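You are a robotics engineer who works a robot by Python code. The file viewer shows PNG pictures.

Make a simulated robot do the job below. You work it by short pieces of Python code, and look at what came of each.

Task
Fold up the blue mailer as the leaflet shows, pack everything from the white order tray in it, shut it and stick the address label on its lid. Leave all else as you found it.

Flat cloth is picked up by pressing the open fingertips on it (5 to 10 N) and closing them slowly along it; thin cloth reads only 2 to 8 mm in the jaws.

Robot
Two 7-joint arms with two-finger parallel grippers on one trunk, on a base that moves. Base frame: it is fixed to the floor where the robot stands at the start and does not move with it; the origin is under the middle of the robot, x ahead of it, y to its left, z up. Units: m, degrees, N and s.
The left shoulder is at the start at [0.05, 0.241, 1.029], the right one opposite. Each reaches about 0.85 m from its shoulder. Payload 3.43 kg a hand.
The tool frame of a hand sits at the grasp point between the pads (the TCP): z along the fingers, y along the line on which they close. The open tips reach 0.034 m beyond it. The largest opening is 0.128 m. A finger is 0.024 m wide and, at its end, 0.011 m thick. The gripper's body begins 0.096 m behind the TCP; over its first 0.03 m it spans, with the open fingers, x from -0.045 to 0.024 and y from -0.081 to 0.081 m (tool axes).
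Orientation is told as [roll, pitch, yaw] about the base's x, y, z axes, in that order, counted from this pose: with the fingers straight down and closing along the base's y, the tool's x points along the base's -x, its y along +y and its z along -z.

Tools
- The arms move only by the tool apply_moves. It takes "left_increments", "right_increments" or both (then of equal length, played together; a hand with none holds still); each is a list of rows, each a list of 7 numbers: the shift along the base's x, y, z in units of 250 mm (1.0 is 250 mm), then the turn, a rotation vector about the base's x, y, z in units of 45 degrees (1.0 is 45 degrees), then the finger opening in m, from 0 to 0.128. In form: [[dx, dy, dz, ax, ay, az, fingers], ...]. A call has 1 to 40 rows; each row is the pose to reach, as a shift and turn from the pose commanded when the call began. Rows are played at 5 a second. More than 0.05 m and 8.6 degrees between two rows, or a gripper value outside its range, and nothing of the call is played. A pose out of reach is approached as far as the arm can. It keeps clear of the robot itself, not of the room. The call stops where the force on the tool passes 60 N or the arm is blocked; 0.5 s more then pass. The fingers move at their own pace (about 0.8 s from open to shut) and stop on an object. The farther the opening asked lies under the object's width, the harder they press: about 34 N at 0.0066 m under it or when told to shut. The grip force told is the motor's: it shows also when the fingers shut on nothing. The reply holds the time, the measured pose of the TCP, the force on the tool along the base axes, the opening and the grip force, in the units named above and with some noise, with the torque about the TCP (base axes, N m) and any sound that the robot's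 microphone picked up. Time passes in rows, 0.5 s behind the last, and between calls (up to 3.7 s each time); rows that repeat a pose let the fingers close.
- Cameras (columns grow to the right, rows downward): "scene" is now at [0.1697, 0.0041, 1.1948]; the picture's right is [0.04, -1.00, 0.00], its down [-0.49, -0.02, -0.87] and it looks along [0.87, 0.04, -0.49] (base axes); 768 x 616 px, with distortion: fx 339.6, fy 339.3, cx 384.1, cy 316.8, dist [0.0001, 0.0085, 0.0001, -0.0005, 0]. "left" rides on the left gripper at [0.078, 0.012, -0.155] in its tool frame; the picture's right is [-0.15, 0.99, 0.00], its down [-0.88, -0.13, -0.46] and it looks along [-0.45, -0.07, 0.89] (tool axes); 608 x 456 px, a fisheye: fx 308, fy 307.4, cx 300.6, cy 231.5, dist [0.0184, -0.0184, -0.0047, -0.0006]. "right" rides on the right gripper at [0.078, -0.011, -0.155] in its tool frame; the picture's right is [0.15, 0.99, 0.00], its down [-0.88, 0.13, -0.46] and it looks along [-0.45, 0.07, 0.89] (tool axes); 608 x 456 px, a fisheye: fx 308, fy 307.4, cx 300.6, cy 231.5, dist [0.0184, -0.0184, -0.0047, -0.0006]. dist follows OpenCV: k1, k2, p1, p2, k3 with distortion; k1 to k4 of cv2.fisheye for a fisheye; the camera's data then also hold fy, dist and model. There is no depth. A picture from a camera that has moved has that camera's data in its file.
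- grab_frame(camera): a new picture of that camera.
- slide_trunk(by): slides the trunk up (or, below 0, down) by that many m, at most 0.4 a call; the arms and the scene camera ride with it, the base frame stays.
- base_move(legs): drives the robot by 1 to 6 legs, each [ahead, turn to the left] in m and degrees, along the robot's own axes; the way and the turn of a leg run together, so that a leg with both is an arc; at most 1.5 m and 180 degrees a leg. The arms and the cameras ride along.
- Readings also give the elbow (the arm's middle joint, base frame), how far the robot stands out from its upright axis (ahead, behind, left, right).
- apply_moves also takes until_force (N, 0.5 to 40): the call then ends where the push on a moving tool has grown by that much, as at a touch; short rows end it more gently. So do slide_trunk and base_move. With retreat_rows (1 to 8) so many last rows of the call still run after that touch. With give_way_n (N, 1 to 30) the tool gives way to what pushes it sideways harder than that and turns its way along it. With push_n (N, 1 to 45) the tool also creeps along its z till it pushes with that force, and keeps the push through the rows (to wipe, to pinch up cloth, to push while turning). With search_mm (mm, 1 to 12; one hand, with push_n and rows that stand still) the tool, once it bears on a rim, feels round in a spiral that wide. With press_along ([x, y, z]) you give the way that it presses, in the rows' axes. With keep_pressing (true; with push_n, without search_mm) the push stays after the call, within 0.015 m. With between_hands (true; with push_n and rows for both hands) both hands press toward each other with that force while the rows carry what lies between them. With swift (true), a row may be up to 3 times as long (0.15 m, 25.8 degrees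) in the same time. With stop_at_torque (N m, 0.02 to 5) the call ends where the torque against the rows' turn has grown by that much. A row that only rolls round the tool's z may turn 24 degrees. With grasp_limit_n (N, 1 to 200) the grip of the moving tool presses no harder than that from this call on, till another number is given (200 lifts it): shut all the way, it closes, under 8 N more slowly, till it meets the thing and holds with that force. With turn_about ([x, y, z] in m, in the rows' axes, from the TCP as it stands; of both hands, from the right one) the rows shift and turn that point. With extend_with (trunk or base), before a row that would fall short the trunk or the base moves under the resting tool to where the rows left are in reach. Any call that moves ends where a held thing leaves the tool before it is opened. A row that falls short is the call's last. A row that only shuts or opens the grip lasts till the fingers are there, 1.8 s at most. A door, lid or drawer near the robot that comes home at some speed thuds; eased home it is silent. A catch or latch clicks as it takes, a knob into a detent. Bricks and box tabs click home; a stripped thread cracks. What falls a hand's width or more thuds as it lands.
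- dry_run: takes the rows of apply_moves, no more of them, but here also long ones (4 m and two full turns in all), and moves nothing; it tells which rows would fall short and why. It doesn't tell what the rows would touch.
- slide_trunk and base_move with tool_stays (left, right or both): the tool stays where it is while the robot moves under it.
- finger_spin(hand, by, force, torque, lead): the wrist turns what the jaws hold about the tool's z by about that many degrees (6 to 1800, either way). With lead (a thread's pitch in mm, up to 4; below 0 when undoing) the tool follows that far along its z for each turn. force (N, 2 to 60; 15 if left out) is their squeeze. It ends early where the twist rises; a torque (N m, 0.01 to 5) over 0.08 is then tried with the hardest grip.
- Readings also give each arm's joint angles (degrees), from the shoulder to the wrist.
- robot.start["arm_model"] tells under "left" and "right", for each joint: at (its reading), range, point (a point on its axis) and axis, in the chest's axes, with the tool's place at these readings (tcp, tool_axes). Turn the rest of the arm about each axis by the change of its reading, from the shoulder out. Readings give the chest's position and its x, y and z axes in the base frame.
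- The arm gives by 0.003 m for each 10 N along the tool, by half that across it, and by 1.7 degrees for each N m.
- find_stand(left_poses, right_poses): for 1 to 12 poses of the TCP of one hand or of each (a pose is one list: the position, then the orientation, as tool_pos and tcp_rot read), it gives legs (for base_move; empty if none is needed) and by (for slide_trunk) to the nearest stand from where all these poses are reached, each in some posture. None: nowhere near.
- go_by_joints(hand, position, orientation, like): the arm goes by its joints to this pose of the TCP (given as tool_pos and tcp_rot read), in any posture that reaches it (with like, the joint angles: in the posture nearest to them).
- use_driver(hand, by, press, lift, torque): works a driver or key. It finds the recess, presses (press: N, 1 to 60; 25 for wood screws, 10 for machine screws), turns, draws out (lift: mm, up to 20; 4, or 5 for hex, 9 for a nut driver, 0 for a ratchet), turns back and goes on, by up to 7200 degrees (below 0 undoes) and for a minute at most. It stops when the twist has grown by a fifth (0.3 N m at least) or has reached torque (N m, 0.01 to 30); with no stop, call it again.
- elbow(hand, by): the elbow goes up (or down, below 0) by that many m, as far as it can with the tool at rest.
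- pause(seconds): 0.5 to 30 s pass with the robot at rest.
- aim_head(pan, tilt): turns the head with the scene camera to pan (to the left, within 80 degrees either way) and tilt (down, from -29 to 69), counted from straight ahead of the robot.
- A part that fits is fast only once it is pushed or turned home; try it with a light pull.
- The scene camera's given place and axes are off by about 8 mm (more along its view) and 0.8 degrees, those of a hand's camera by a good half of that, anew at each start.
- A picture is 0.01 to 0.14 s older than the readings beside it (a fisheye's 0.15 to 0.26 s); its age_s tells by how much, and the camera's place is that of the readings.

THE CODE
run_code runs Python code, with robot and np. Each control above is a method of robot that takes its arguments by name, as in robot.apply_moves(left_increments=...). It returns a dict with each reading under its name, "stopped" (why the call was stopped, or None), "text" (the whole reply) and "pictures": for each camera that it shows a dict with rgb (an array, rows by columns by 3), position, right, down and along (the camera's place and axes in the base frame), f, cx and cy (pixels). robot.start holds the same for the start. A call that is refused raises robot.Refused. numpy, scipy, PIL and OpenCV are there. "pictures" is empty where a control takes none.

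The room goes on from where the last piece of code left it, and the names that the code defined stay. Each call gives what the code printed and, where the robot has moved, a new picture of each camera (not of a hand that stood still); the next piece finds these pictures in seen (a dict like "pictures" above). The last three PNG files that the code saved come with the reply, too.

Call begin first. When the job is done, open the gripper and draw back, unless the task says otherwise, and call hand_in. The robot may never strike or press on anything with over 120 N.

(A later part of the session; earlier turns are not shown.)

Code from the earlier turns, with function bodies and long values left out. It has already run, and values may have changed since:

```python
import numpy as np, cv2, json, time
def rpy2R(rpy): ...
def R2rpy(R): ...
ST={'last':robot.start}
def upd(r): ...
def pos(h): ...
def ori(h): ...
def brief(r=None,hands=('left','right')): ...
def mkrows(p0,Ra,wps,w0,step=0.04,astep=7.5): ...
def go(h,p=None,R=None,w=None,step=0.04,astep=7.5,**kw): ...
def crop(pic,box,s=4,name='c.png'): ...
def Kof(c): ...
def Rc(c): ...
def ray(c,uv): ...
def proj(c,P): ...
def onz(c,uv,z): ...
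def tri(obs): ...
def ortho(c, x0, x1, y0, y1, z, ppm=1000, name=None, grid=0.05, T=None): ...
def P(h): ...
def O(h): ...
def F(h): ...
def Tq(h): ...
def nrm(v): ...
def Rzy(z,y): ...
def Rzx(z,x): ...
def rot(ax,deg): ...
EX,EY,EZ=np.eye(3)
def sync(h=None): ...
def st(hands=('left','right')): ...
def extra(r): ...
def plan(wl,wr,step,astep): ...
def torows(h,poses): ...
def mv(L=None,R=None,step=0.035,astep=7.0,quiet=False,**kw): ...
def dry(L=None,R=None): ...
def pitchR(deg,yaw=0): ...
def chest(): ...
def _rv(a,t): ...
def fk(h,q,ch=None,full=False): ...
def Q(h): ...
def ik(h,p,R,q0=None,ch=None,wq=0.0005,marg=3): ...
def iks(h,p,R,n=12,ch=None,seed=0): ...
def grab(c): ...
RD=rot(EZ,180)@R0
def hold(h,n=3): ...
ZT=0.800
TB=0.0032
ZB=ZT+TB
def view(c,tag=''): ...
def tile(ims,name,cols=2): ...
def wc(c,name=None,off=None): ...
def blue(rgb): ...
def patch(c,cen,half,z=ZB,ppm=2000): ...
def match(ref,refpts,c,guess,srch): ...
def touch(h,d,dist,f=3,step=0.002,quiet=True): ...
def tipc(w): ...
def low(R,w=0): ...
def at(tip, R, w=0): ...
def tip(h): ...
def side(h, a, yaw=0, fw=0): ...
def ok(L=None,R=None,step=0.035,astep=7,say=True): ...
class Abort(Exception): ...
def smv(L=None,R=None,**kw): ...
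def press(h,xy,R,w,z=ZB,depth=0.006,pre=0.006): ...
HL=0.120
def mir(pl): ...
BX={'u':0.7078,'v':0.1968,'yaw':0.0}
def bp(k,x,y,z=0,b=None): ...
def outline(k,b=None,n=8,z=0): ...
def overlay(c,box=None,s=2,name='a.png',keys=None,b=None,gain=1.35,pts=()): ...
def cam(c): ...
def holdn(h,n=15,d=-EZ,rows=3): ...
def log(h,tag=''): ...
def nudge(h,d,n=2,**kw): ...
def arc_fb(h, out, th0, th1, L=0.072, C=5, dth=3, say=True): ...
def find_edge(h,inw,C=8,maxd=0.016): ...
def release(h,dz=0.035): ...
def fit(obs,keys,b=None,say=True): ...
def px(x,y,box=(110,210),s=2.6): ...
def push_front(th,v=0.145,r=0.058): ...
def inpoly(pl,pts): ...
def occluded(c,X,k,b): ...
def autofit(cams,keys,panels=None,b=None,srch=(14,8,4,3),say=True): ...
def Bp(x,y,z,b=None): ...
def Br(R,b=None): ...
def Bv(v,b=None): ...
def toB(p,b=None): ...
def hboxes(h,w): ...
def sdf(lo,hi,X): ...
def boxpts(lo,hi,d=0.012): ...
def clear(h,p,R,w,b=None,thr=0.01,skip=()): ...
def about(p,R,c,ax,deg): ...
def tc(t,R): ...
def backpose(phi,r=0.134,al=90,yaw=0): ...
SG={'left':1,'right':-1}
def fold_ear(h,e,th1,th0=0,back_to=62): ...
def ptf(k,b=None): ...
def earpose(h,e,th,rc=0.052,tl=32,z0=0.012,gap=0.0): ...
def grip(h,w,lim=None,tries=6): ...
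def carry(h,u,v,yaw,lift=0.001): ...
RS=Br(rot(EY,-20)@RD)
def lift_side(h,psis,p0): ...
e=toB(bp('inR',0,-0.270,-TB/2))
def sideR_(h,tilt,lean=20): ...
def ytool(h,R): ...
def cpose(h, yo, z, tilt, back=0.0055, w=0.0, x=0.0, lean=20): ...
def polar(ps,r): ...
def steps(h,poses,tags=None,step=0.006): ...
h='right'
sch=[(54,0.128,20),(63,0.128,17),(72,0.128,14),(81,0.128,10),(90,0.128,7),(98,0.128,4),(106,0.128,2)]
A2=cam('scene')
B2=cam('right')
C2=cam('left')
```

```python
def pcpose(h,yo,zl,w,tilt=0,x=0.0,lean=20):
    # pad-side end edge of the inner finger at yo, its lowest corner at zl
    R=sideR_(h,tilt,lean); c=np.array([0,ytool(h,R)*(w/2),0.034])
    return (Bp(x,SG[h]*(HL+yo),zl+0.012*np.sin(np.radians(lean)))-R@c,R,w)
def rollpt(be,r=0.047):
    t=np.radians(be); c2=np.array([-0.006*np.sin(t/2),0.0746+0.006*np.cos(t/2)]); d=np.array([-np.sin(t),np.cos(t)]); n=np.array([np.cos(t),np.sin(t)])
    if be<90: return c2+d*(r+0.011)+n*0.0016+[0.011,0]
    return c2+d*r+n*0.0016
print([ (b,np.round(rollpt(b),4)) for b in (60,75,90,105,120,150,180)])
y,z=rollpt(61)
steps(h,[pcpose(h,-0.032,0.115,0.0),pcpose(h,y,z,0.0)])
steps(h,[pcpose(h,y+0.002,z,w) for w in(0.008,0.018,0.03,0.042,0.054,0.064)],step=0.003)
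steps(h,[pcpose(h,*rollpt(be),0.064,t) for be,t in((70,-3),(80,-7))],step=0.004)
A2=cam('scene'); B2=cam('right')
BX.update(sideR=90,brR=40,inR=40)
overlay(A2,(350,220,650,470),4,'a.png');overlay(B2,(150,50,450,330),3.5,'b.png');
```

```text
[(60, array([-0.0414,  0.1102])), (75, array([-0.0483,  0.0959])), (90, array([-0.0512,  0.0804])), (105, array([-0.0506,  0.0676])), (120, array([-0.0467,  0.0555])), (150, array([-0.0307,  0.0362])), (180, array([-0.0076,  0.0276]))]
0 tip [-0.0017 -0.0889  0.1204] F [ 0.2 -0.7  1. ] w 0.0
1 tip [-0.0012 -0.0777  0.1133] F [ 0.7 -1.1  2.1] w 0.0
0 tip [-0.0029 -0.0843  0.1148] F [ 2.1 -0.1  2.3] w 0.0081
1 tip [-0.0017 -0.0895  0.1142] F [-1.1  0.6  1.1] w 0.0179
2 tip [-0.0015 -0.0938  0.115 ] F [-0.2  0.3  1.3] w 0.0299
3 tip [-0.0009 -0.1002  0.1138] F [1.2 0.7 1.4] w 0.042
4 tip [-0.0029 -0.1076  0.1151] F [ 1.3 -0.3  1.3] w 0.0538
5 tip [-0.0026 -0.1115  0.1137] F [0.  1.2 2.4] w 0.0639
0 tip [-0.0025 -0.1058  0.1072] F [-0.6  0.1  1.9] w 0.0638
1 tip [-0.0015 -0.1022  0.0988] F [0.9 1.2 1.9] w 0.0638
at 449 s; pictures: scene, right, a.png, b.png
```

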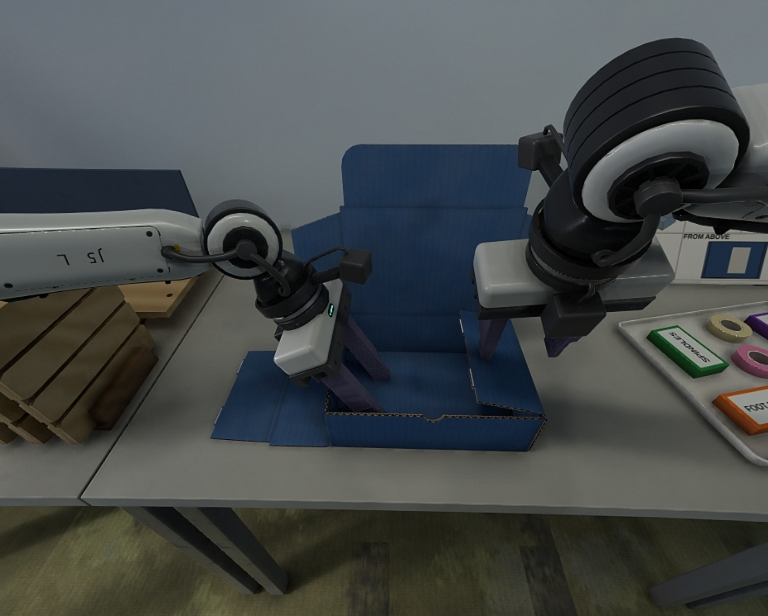

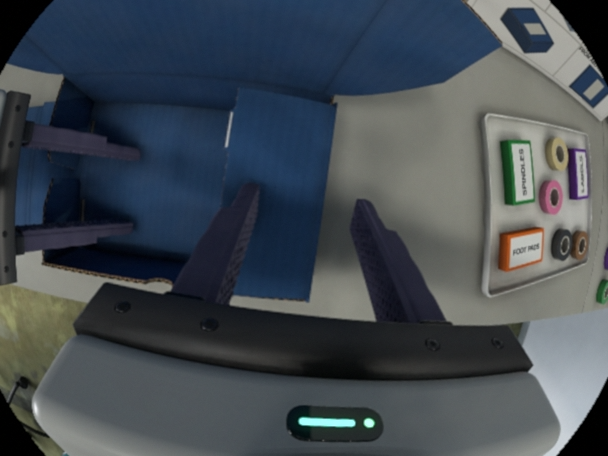

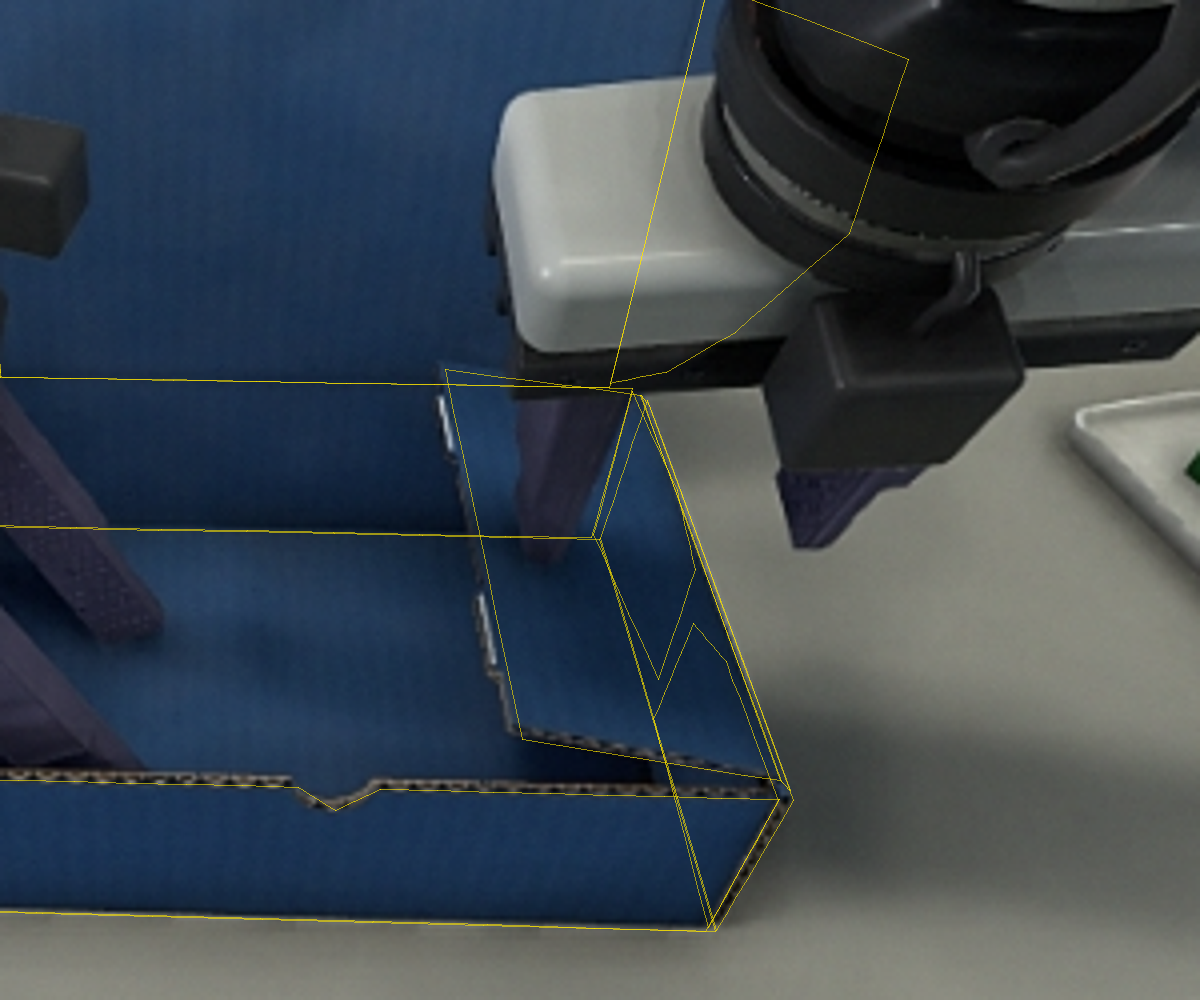

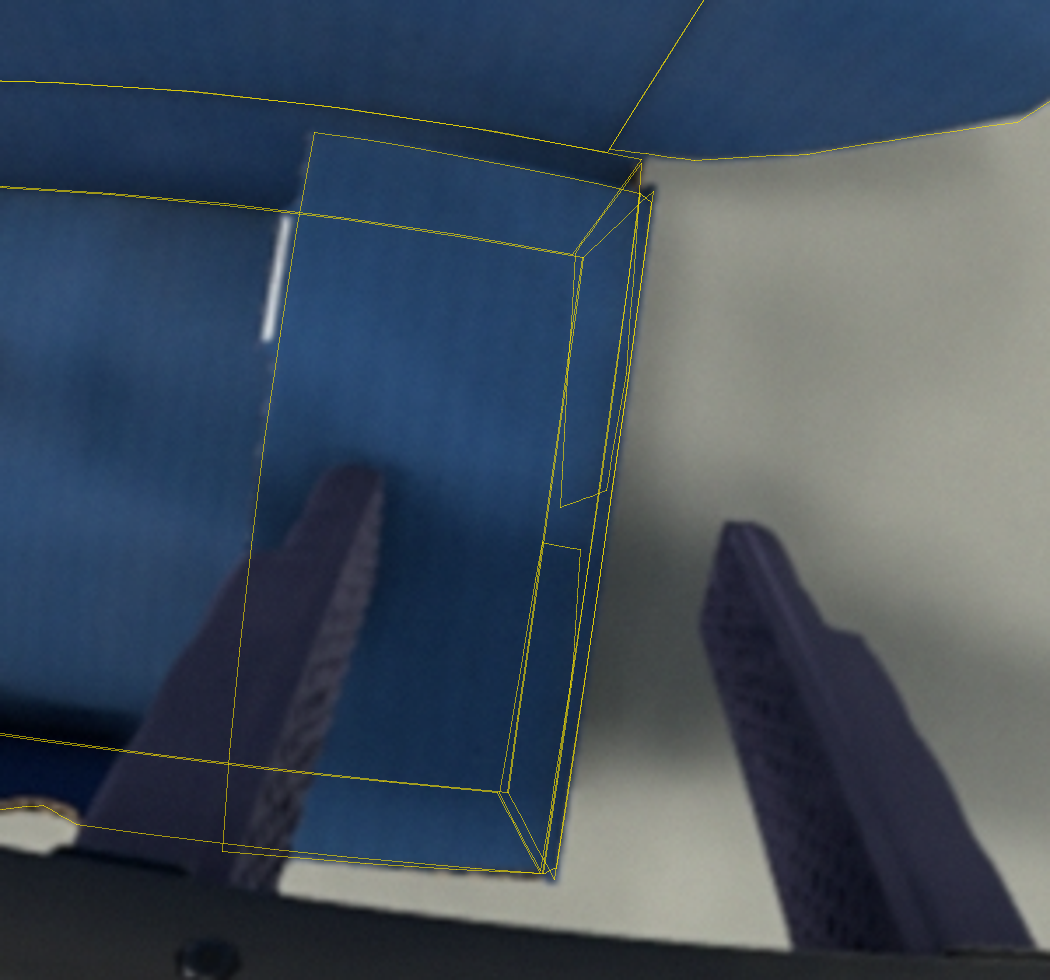

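```python
def rollpose(h,be,gap,tilt,r=0.047):
    y,z=rollpt(be,r); return pcpose(h,y,z,round(0.0016+gap-y,4),tilt)
steps(h,[pcpose(h,*rollpt(88),0.064,-8),pcpose(h,*rollpt(95),0.064,-8),rollpose(h,102,0.005,-7),rollpose(h,112,0.002,-5)],step=0.003)
A2=cam('scene'); B2=cam('right')
BX.update(sideR=90,brR=56,inR=56)
overlay(A2,(350,220,650,470),4,'a.png',keys=[]);overlay(B2,(150,50,450,330),3.5,'b.png');
```

```text
0 tip [-0.0029 -0.1     0.0921] F [1.2 0.5 1.4] w 0.0639
1 tip [-0.0027 -0.1008  0.0856] F [0.6 1.4 1.7] w 0.0639
2 tip [-0.0026 -0.0973  0.0778] F [1.3 0.1 2.8] w 0.0573
3 tip [-0.0014 -0.0973  0.0681] F [0.3 0.3 1.8] w 0.053
at 454 s; pictures: scene, right, a.png, b.png
```

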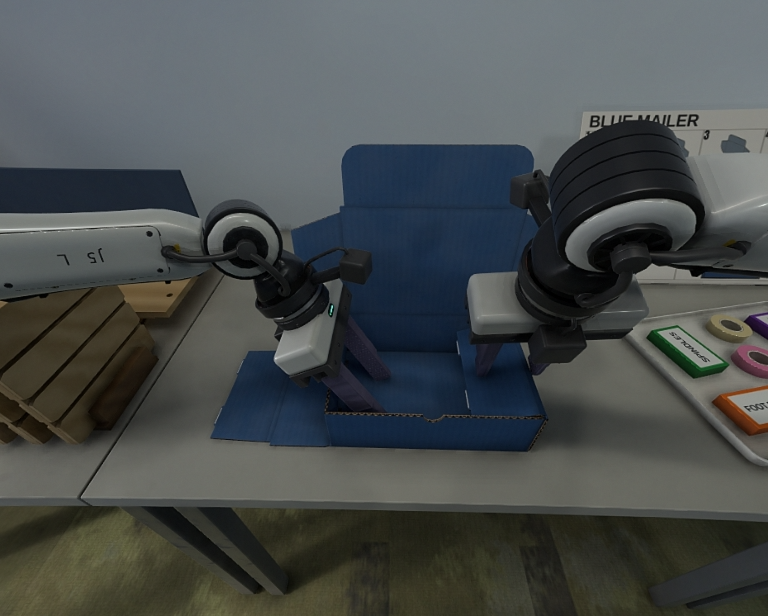

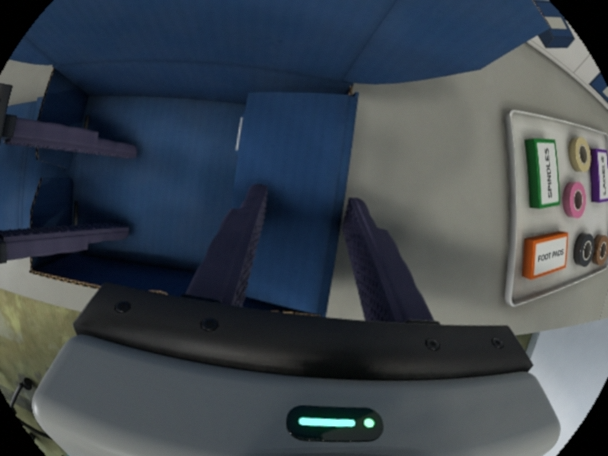

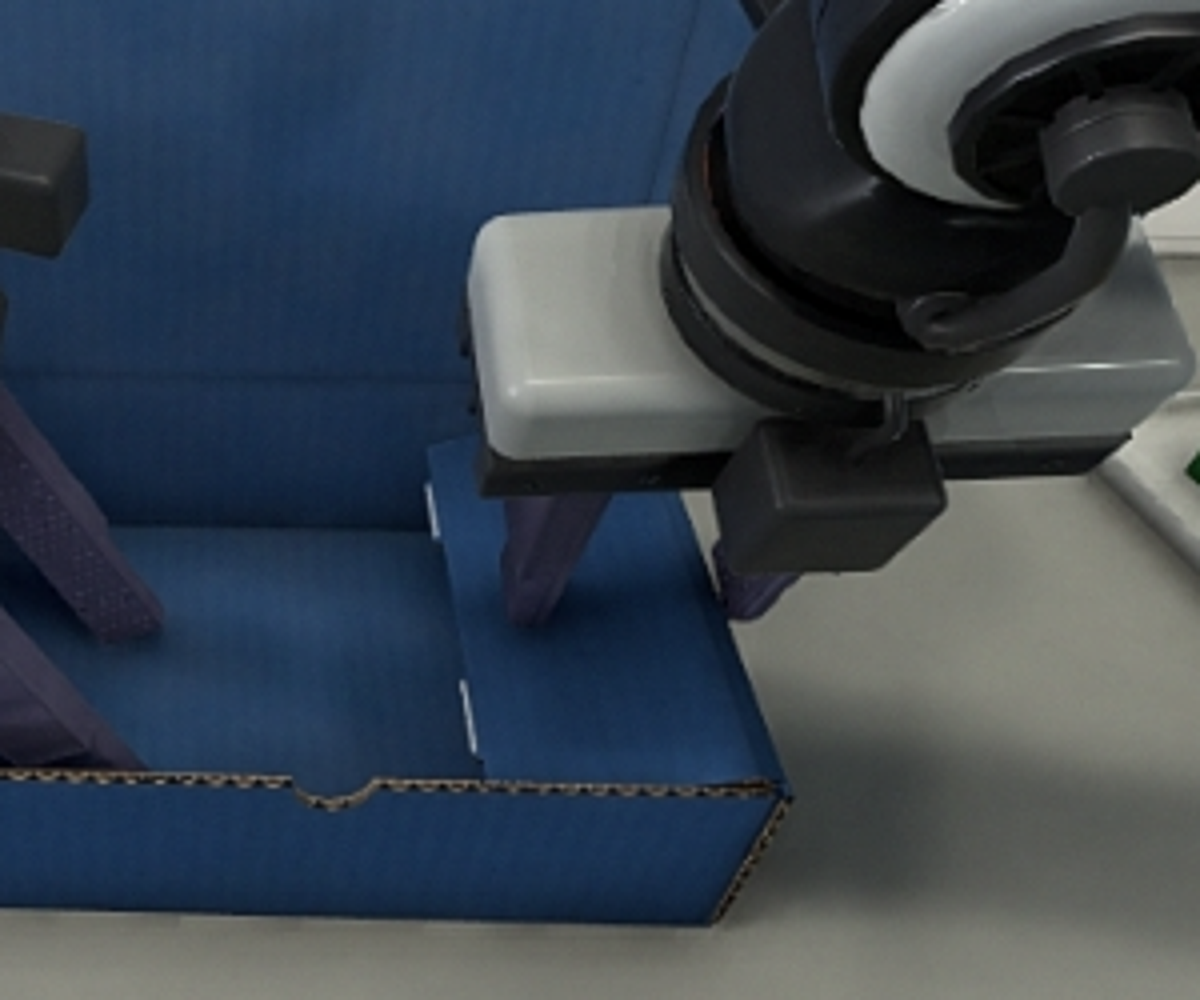

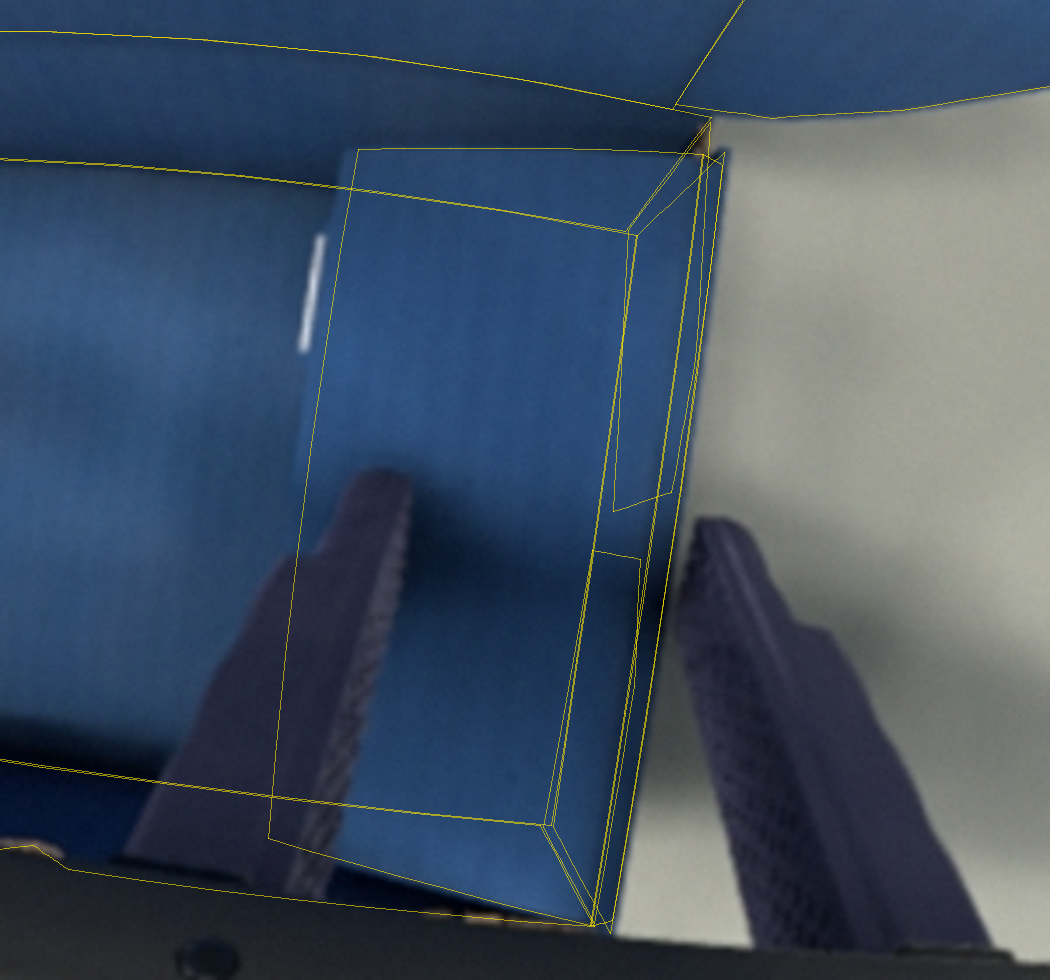

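```python
sch=[(122,0.001,-3,0.047),(132,0.001,-1,0.048),(142,0.001,0,0.049),(151,0.001,0,0.05),(159,0.0005,0,0.051),(166,0.0005,0,0.052)]
steps(h,[rollpose(h,*s) for s in sch],sch,step=0.003); print(ST['last']['right_finger_force'])
A2=cam('scene'); B2=cam('right')
BX.update(sideR=90,brR=83,inR=83)
overlay(A2,(350,220,650,470),4,'a.png',keys=[]);overlay(B2,(150,20,450,330),3.5,'b.png',keys=[]);
```

```text
(122, 0.001, -3, 0.047) tip [-0.002  -0.0982  0.0605] F [-1.2  0.3  1.9] w 0.049
(132, 0.001, -1, 0.048) tip [-0.0017 -0.0996  0.0511] F [0.4 0.4 2.2] w 0.045
(142, 0.001, 0, 0.049) tip [-0.0014 -0.1017  0.0437] F [-0.1  1.7  2.4] w 0.0404
(151, 0.001, 0, 0.05) tip [-0.0009 -0.1053  0.0372] F [0.4 1.2 2.2] w 0.0372
(159, 0.0005, 0, 0.051) tip [-0.0026 -0.108   0.0322] F [0.5 0.9 1.9] w 0.0307
(166, 0.0005, 0, 0.052) tip [-0.0032 -0.1086  0.0325] F [-2.7  3.2  9.1] w 0.0237
8.5
at 462 s; pictures: scene, right, a.png, b.png
```

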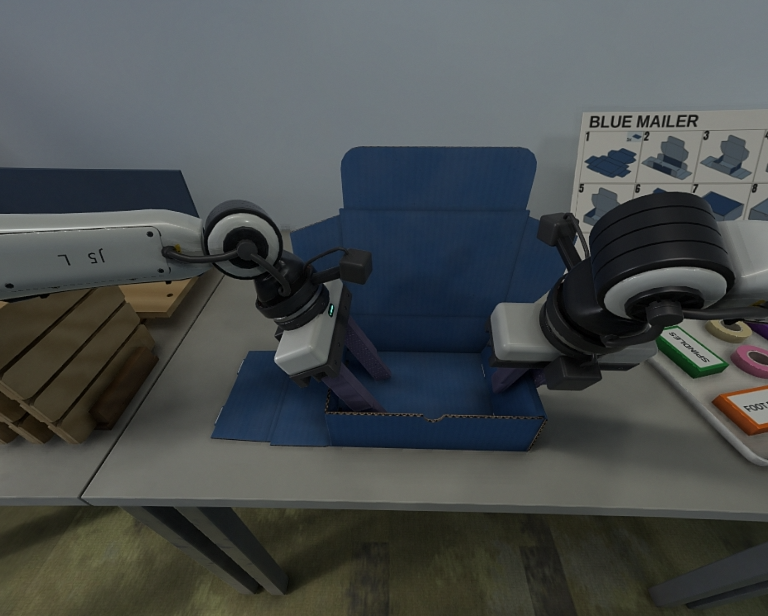

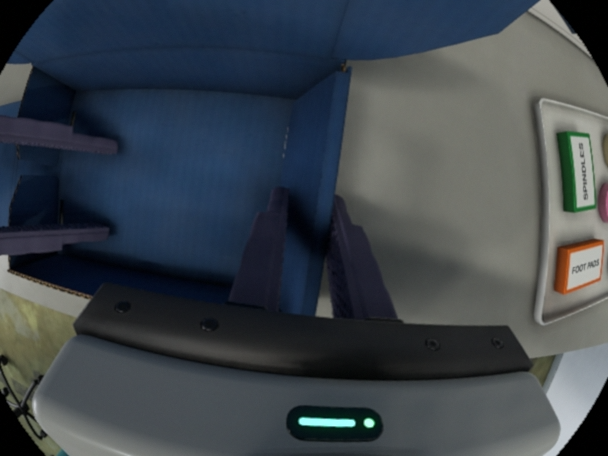

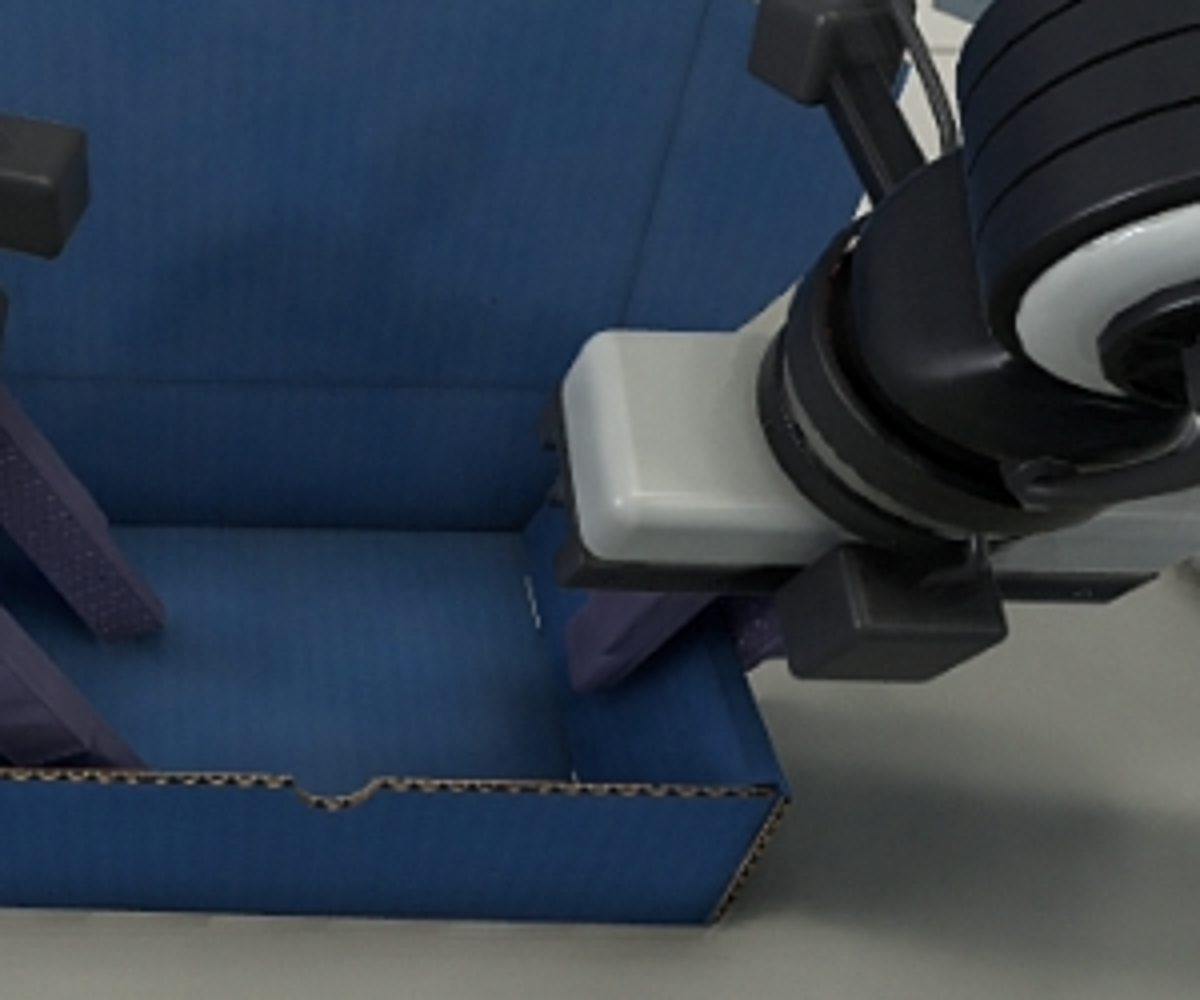

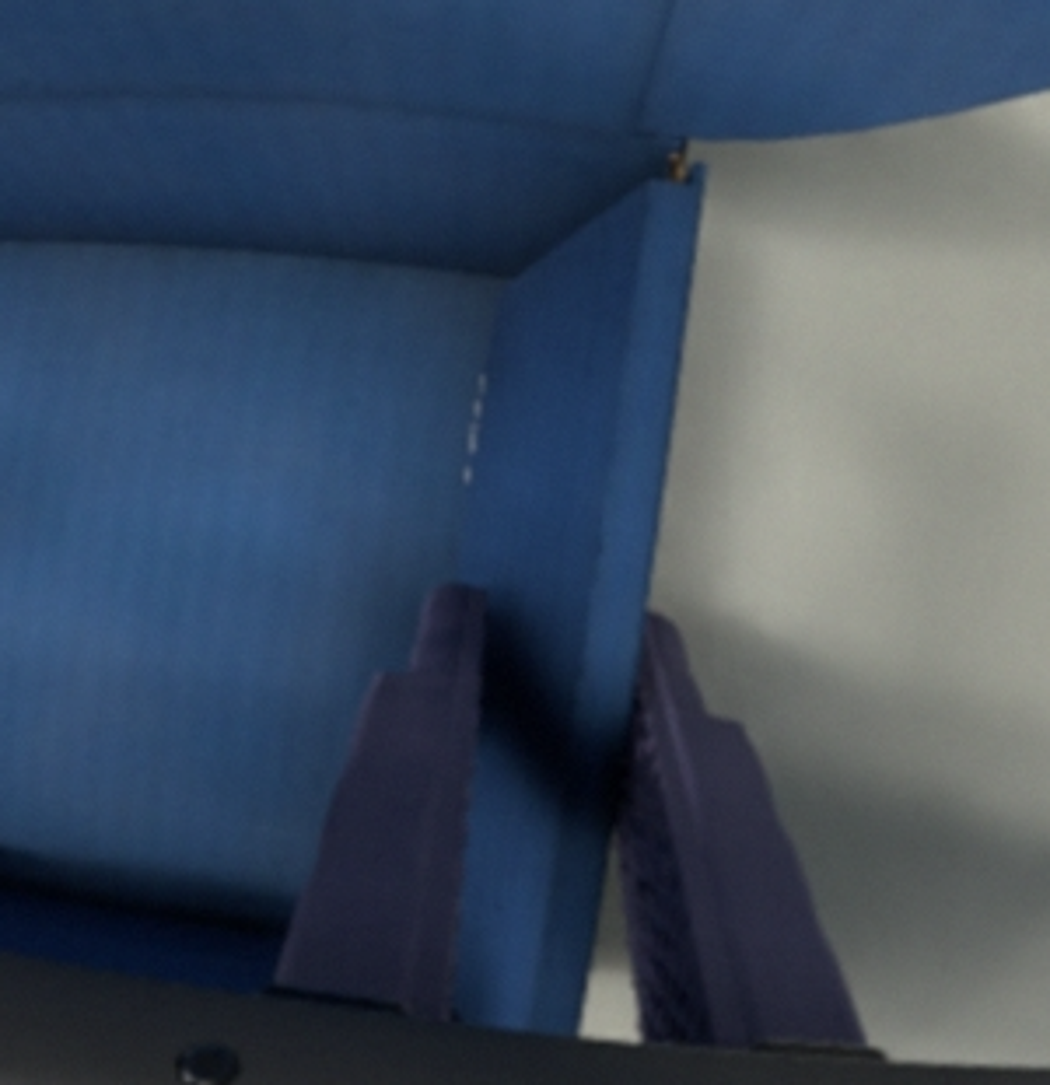

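```python
for w in (0.0185,0.015,0.0115,0.008):
    steps(h,[pcpose(h,0.002-w-0.001,0.0275,w)],[w],step=0.003); print('  grip',ST['last']['right_finger_force'])
    if ST['last']['right_finger_force']>28: break
B2=cam('right'); overlay(B2,(150,20,450,330),3.5,'b.png',keys=[]);
```

```text
0.0185 tip [-0.0033 -0.1108  0.0333] F [1.2 2.6 6. ] w 0.022
  grip 20.6
0.015 tip [-0.0028 -0.1107  0.0345] F [-0.5  3.6  4.3] w 0.02
  grip 27.6
0.0115 tip [-0.0028 -0.1111  0.0345] F [0.8 5.4 4.8] w 0.0193
  grip 31.7
at 464 s; pictures: scene, right, b.png
```

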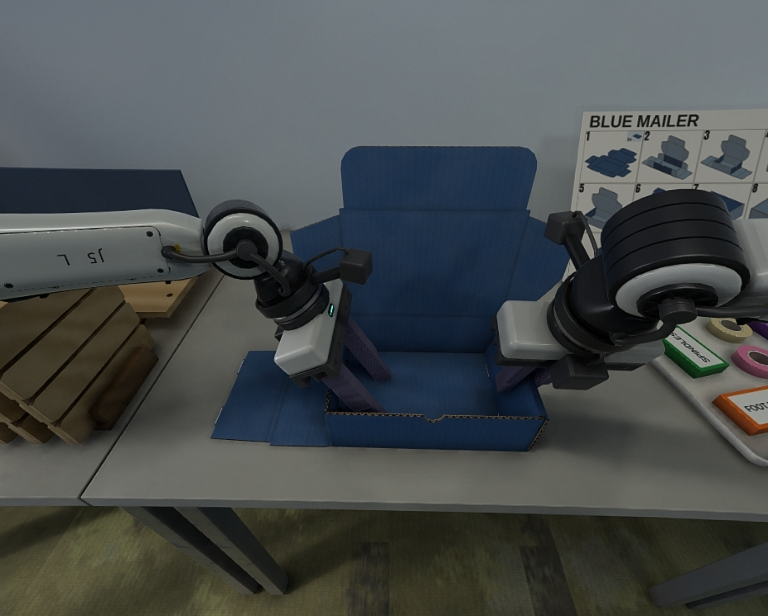

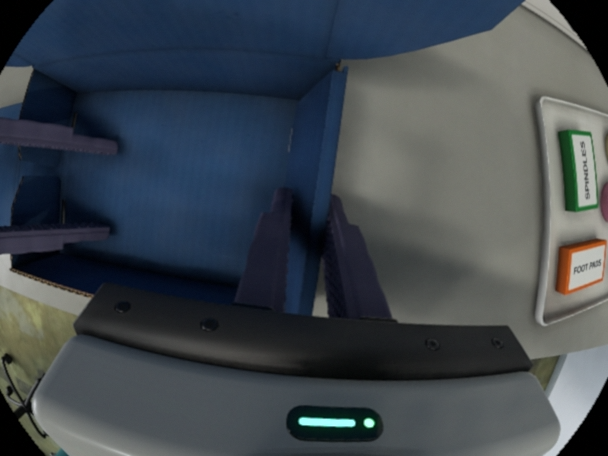

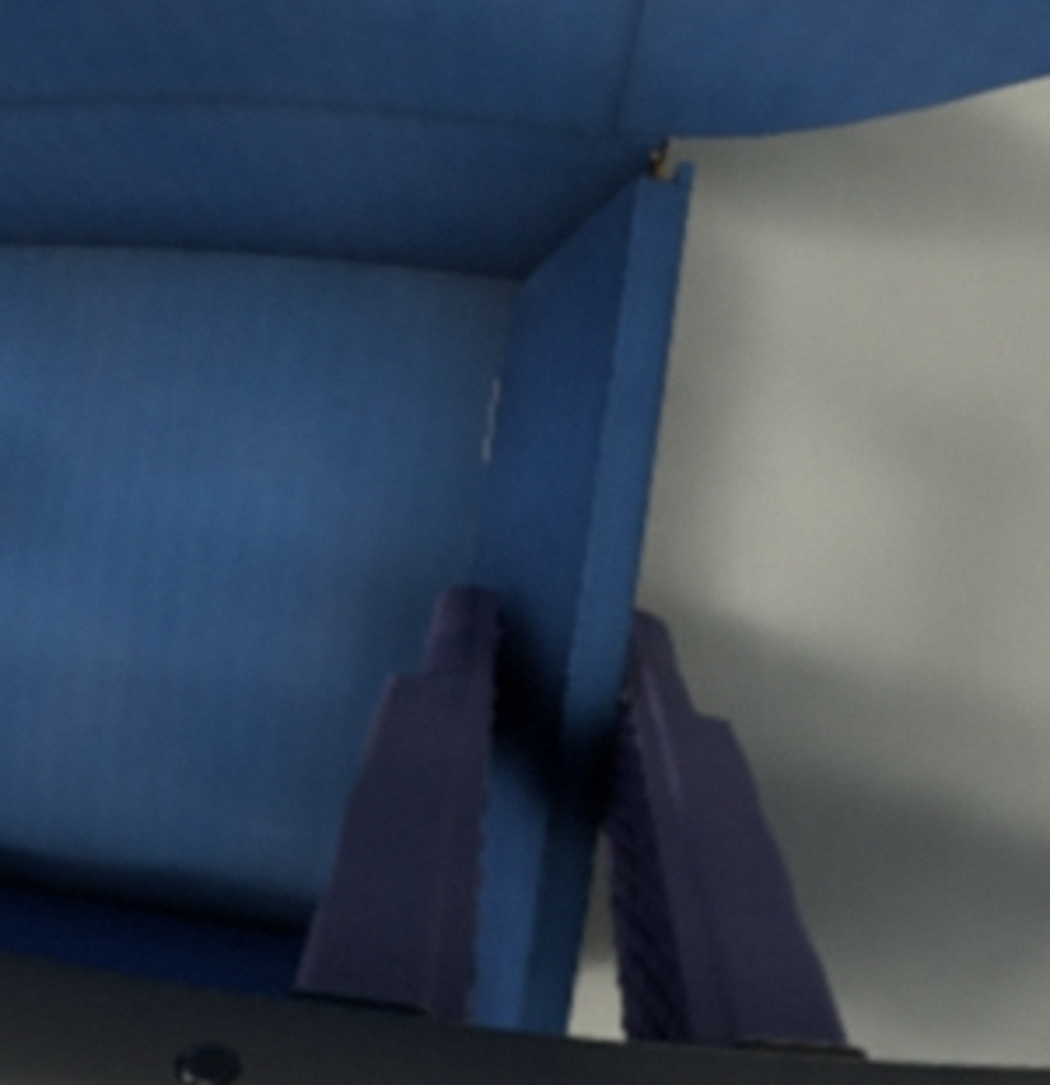

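```python
def pz(x,y): return px(x,y,(150,20),3.5)
for n,(x,y),z in [('tab far',(497,381),ZB),('tab near',(486,460),ZB),('edge far corner',(520,285),ZB),('bridge inner top',(637,180),ZT+0.076),('bridge outer top',(690,180),ZT+0.076),('ear top',(658,165),ZT+0.072),('bridge inner mid',(575,640),ZT+0.076),('outer mid',(634,640),ZT+0.076)]:
    print(n,np.round(toB(onz(B2,pz(x,y),z)),4))
A2=cam('scene')
crop(np.clip(A2['rgb']*1.8,0,255).astype(np.uint8),(480,380,570,460),12,'a.png')
crop(np.clip(B2['rgb']*1.6,0,255).astype(np.uint8),(275,45,365,165),9,'b.png')
st()
```

```text
tab far [ 0.055  -0.0926  0.0032]
tab near [ 0.037  -0.0928  0.0032]
edge far corner [ 0.0781 -0.0944  0.0032]
bridge inner top [ 0.0761 -0.1124  0.076 ]
bridge outer top [ 0.0778 -0.1208  0.076 ]
ear top [ 0.0813 -0.1157  0.072 ]
bridge inner mid [ 0.0012 -0.1128  0.076 ]
outer mid [ 0.0025 -0.1218  0.076 ]
t 464.4 stopped: None
  l P [0.6671 0.1703 0.8378] err [ 1.3 -0.3 -0.2] [-0.2 -0.1  0.1] F [-2.3  4.2 23. ] w 0.0597 gf 0.0 q [  97   35 -100  102  -72   58  -30]
  r P [ 0.6599 -0.015   0.8664] err [-2.9  3.3  2.8] [ 1.6 -0.2 -0.1] F [0.9 5.4 4.8] w 0.0193 gf 31.7 q [  92   46  -86  125 -105   89   81]
at 464 s; pictures: a.png, b.png
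```

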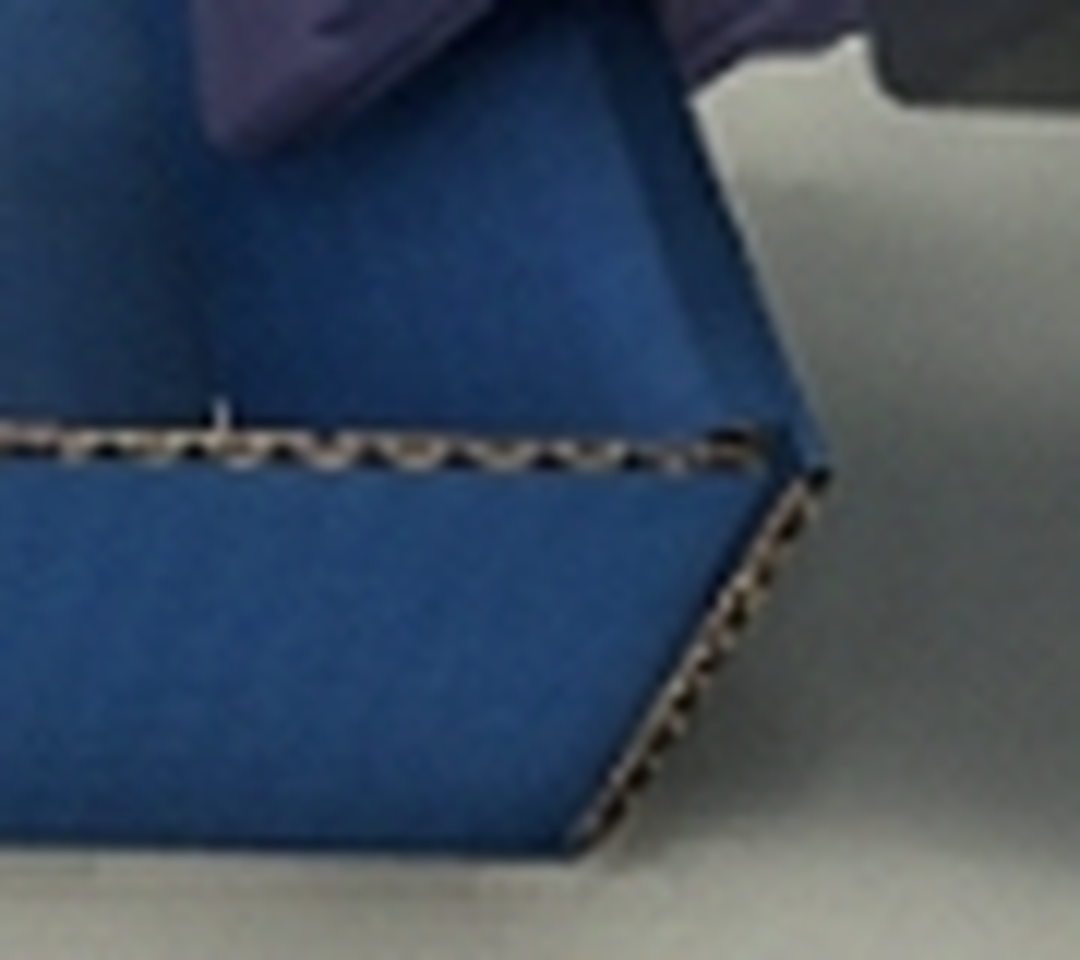

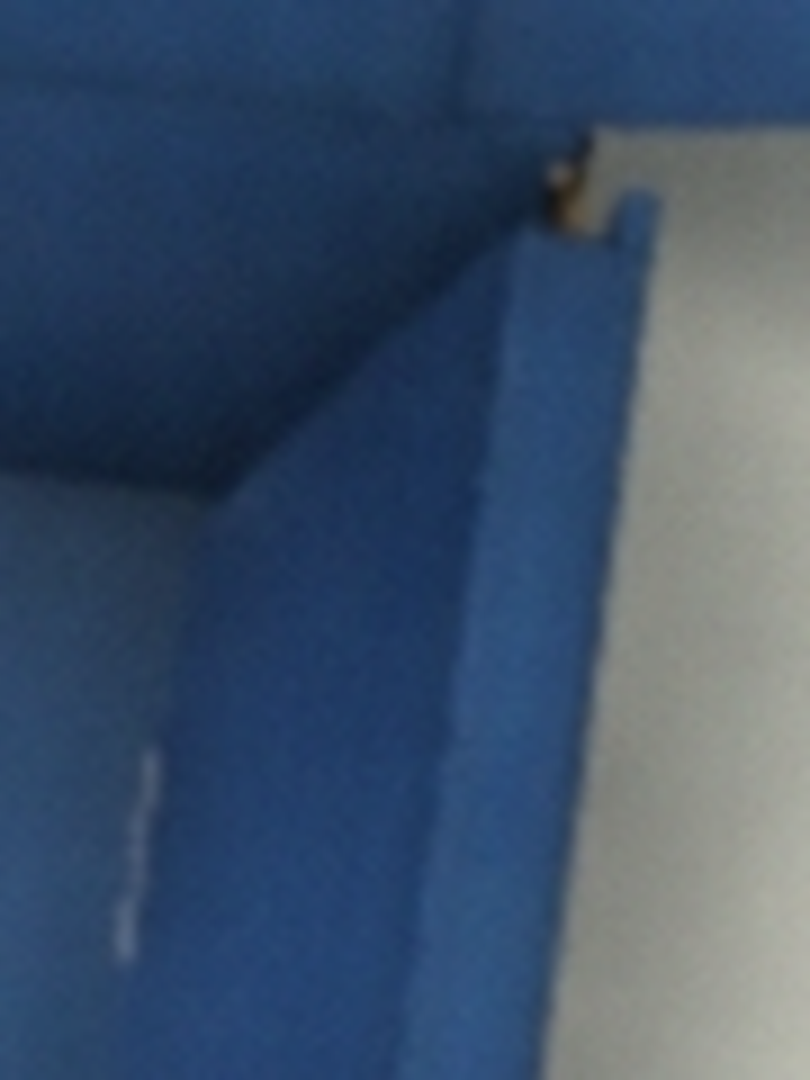

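```python
print('torque',Tq('right'))
steps(h,[pcpose(h,-0.027,0.028,0.031),pcpose(h,-0.030,0.019,0.035),pcpose(h,-0.031,0.012,0.036)],step=0.003)
def push_tabs(h,seq,fmax=17):
    for yo,z,w in seq:
        steps(h,[pcpose(h,yo,z,w)],[(yo,z,w)],step=0.002); print('   grip',ST['last'][h+'_finger_force'],'T',np.round(Tq(h),2))
        if 'click' in ST['last']['text'] or np.linalg.norm(F(h))>fmax: break
push_tabs(h,[(-0.027,0.012,0.032),(-0.023,0.013,0.028),(-0.019,0.014,0.024),(-0.015,0.015,0.020)])
B2=cam('right'); overlay(B2,(150,20,450,330),3.5,'b.png',keys=[]);
```

```text
torque [ 0.8021  0.1705 -0.1   ]
0 tip [-0.0017 -0.1082  0.0324] F [-0.2  1.1  1.4] w 0.0313
1 tip [-0.0022 -0.1064  0.0236] F [-0.1  0.4  0.6] w 0.0354
2 tip [-0.0023 -0.1071  0.0157] F [0.3 0.8 1.3] w 0.0354
(-0.027, 0.012, 0.032) tip [-0.0033 -0.1083  0.0159] F [-0.2  0.7 -0.4] w 0.0327
   grip 0.5 T [0.01 0.01 0.01]
(-0.023, 0.013, 0.028) tip [-0.0027 -0.1114  0.0159] F [-0.5  1.7 -0.3] w 0.0428
   grip 0.4 T [0.01 0.02 0.03]
(-0.019, 0.014, 0.024) tip [-0.0009 -0.1104  0.0185] F [1.  5.1 0.3] w 0.0258
   grip 5.9 T [ 0.31  0.03 -0.1 ]
(-0.015, 0.015, 0.02) tip [-0.0018 -0.113   0.0186] F [-0.8  5.6 -2.1] w 0.0212
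   grip 7.1 T [ 0.27  0.01 -0.02]
at 473 s; pictures: scene, right, b.png
```

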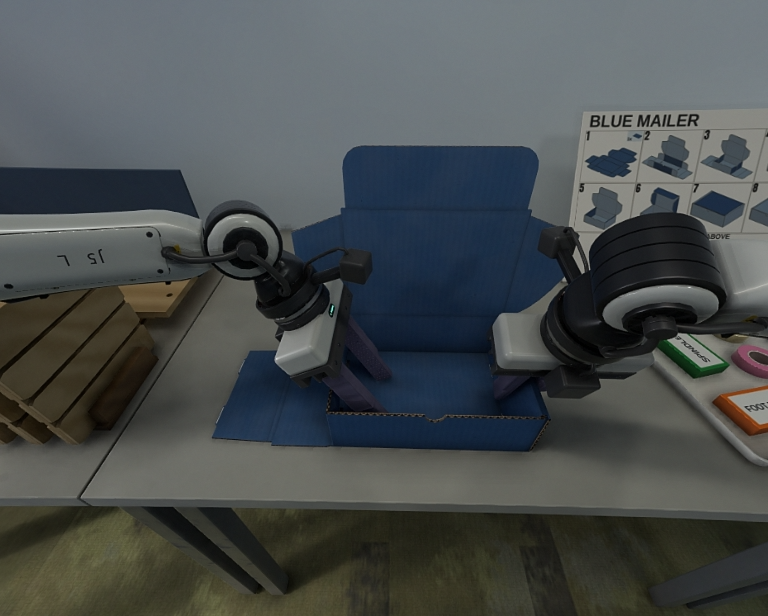

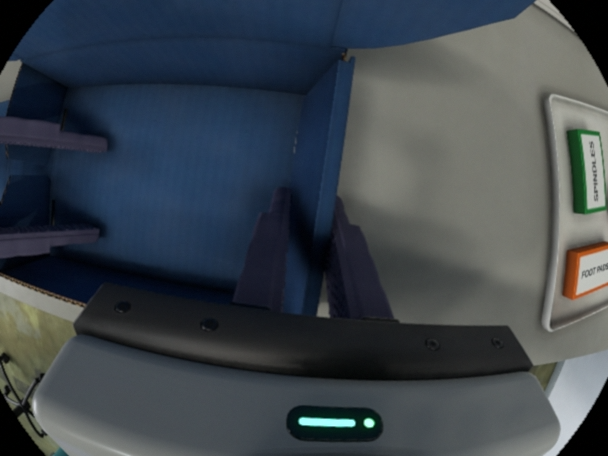

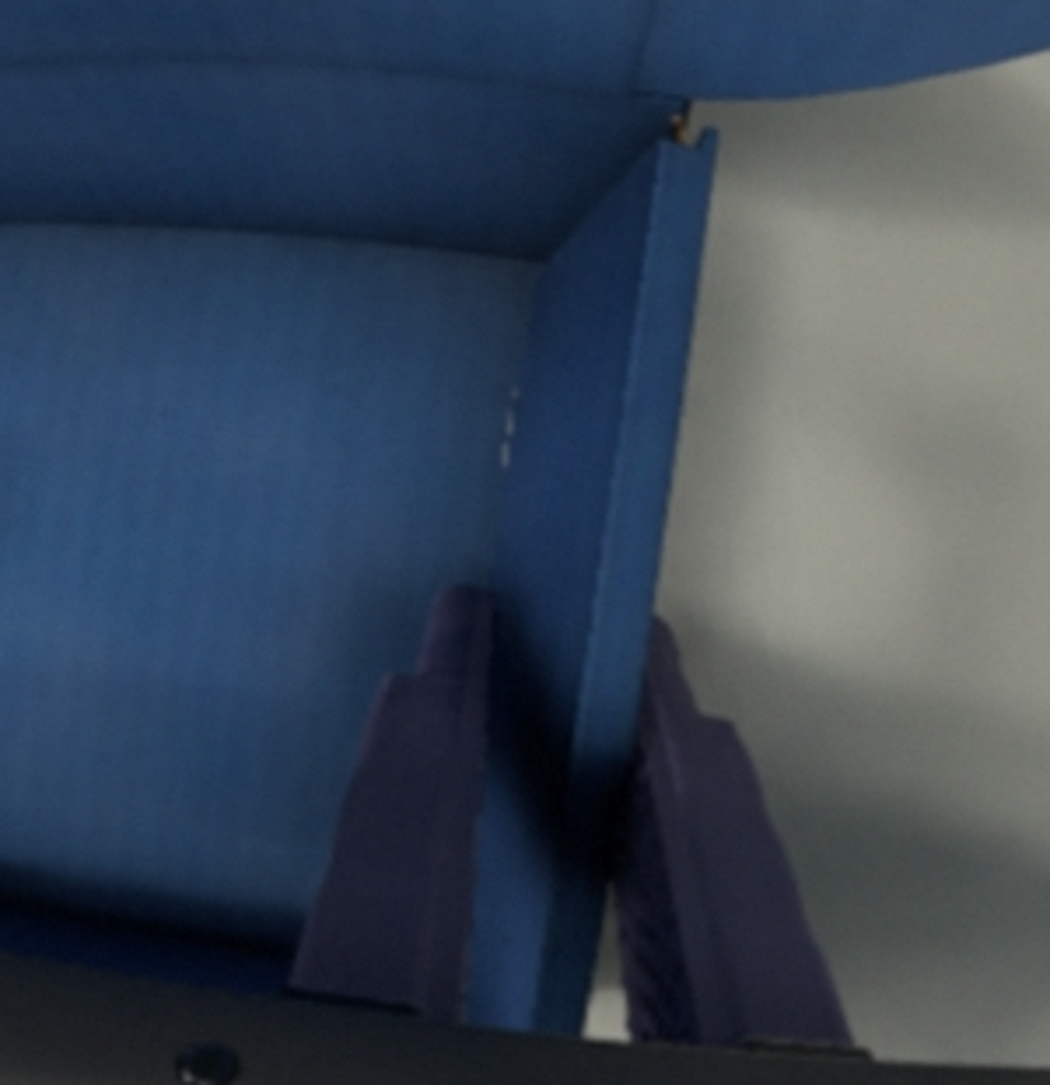

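```python
print(np.round(toB(onz(B2,pz(512,420),ZB)),4),np.round(toB(onz(B2,pz(680,125),ZT+0.072)),4))
push_tabs(h,[(-0.011,0.016,0.016),(-0.007,0.0165,0.012),(-0.004,0.0165,0.008)])
B2=cam('right'); overlay(B2,(150,20,450,330),3.5,'b.png',keys=[]); print(ST['last']['text'][-300:])
```

```text
[ 0.0437 -0.0984  0.0032] [ 0.0822 -0.1173  0.072 ]
(-0.011, 0.016, 0.016) tip [-0.0008 -0.1141  0.0177] F [-2.3  4.1 -0.7] w 0.0176
   grip 7.6 T [ 0.36  0.04 -0.06]
(-0.007, 0.0165, 0.012) tip [-0.0022 -0.1172  0.0202] F [-1.9  4.5 -2.4] w 0.0133
   grip 4.1 T [0.17 0.04 0.  ]
(-0.004, 0.0165, 0.008) tip [-0.002  -0.1189  0.0196] F [ 0.8  3.2 -2.2] w 0.0092
   grip 6.3 T [-0.08  0.02 -0.04]
up): [-0.225, 0.176]
robot x, y, heading: [0.2477, 0.0806, -11.0]
stands out: [0.513, 0.28, 0.467, 0.511]
chest position: [0.2441, 0.0837, 1.0564]
chest axes: [[0.9822, -0.188, 0.0016], [0.188, 0.9822, -0.0003], [-0.0015, 0.0006, 1.0]]
head pan, tilt: [0.0, 41.9]
stops so far: 1, the hardest at 74 N
at 476 s; pictures: scene, right, b.png
```

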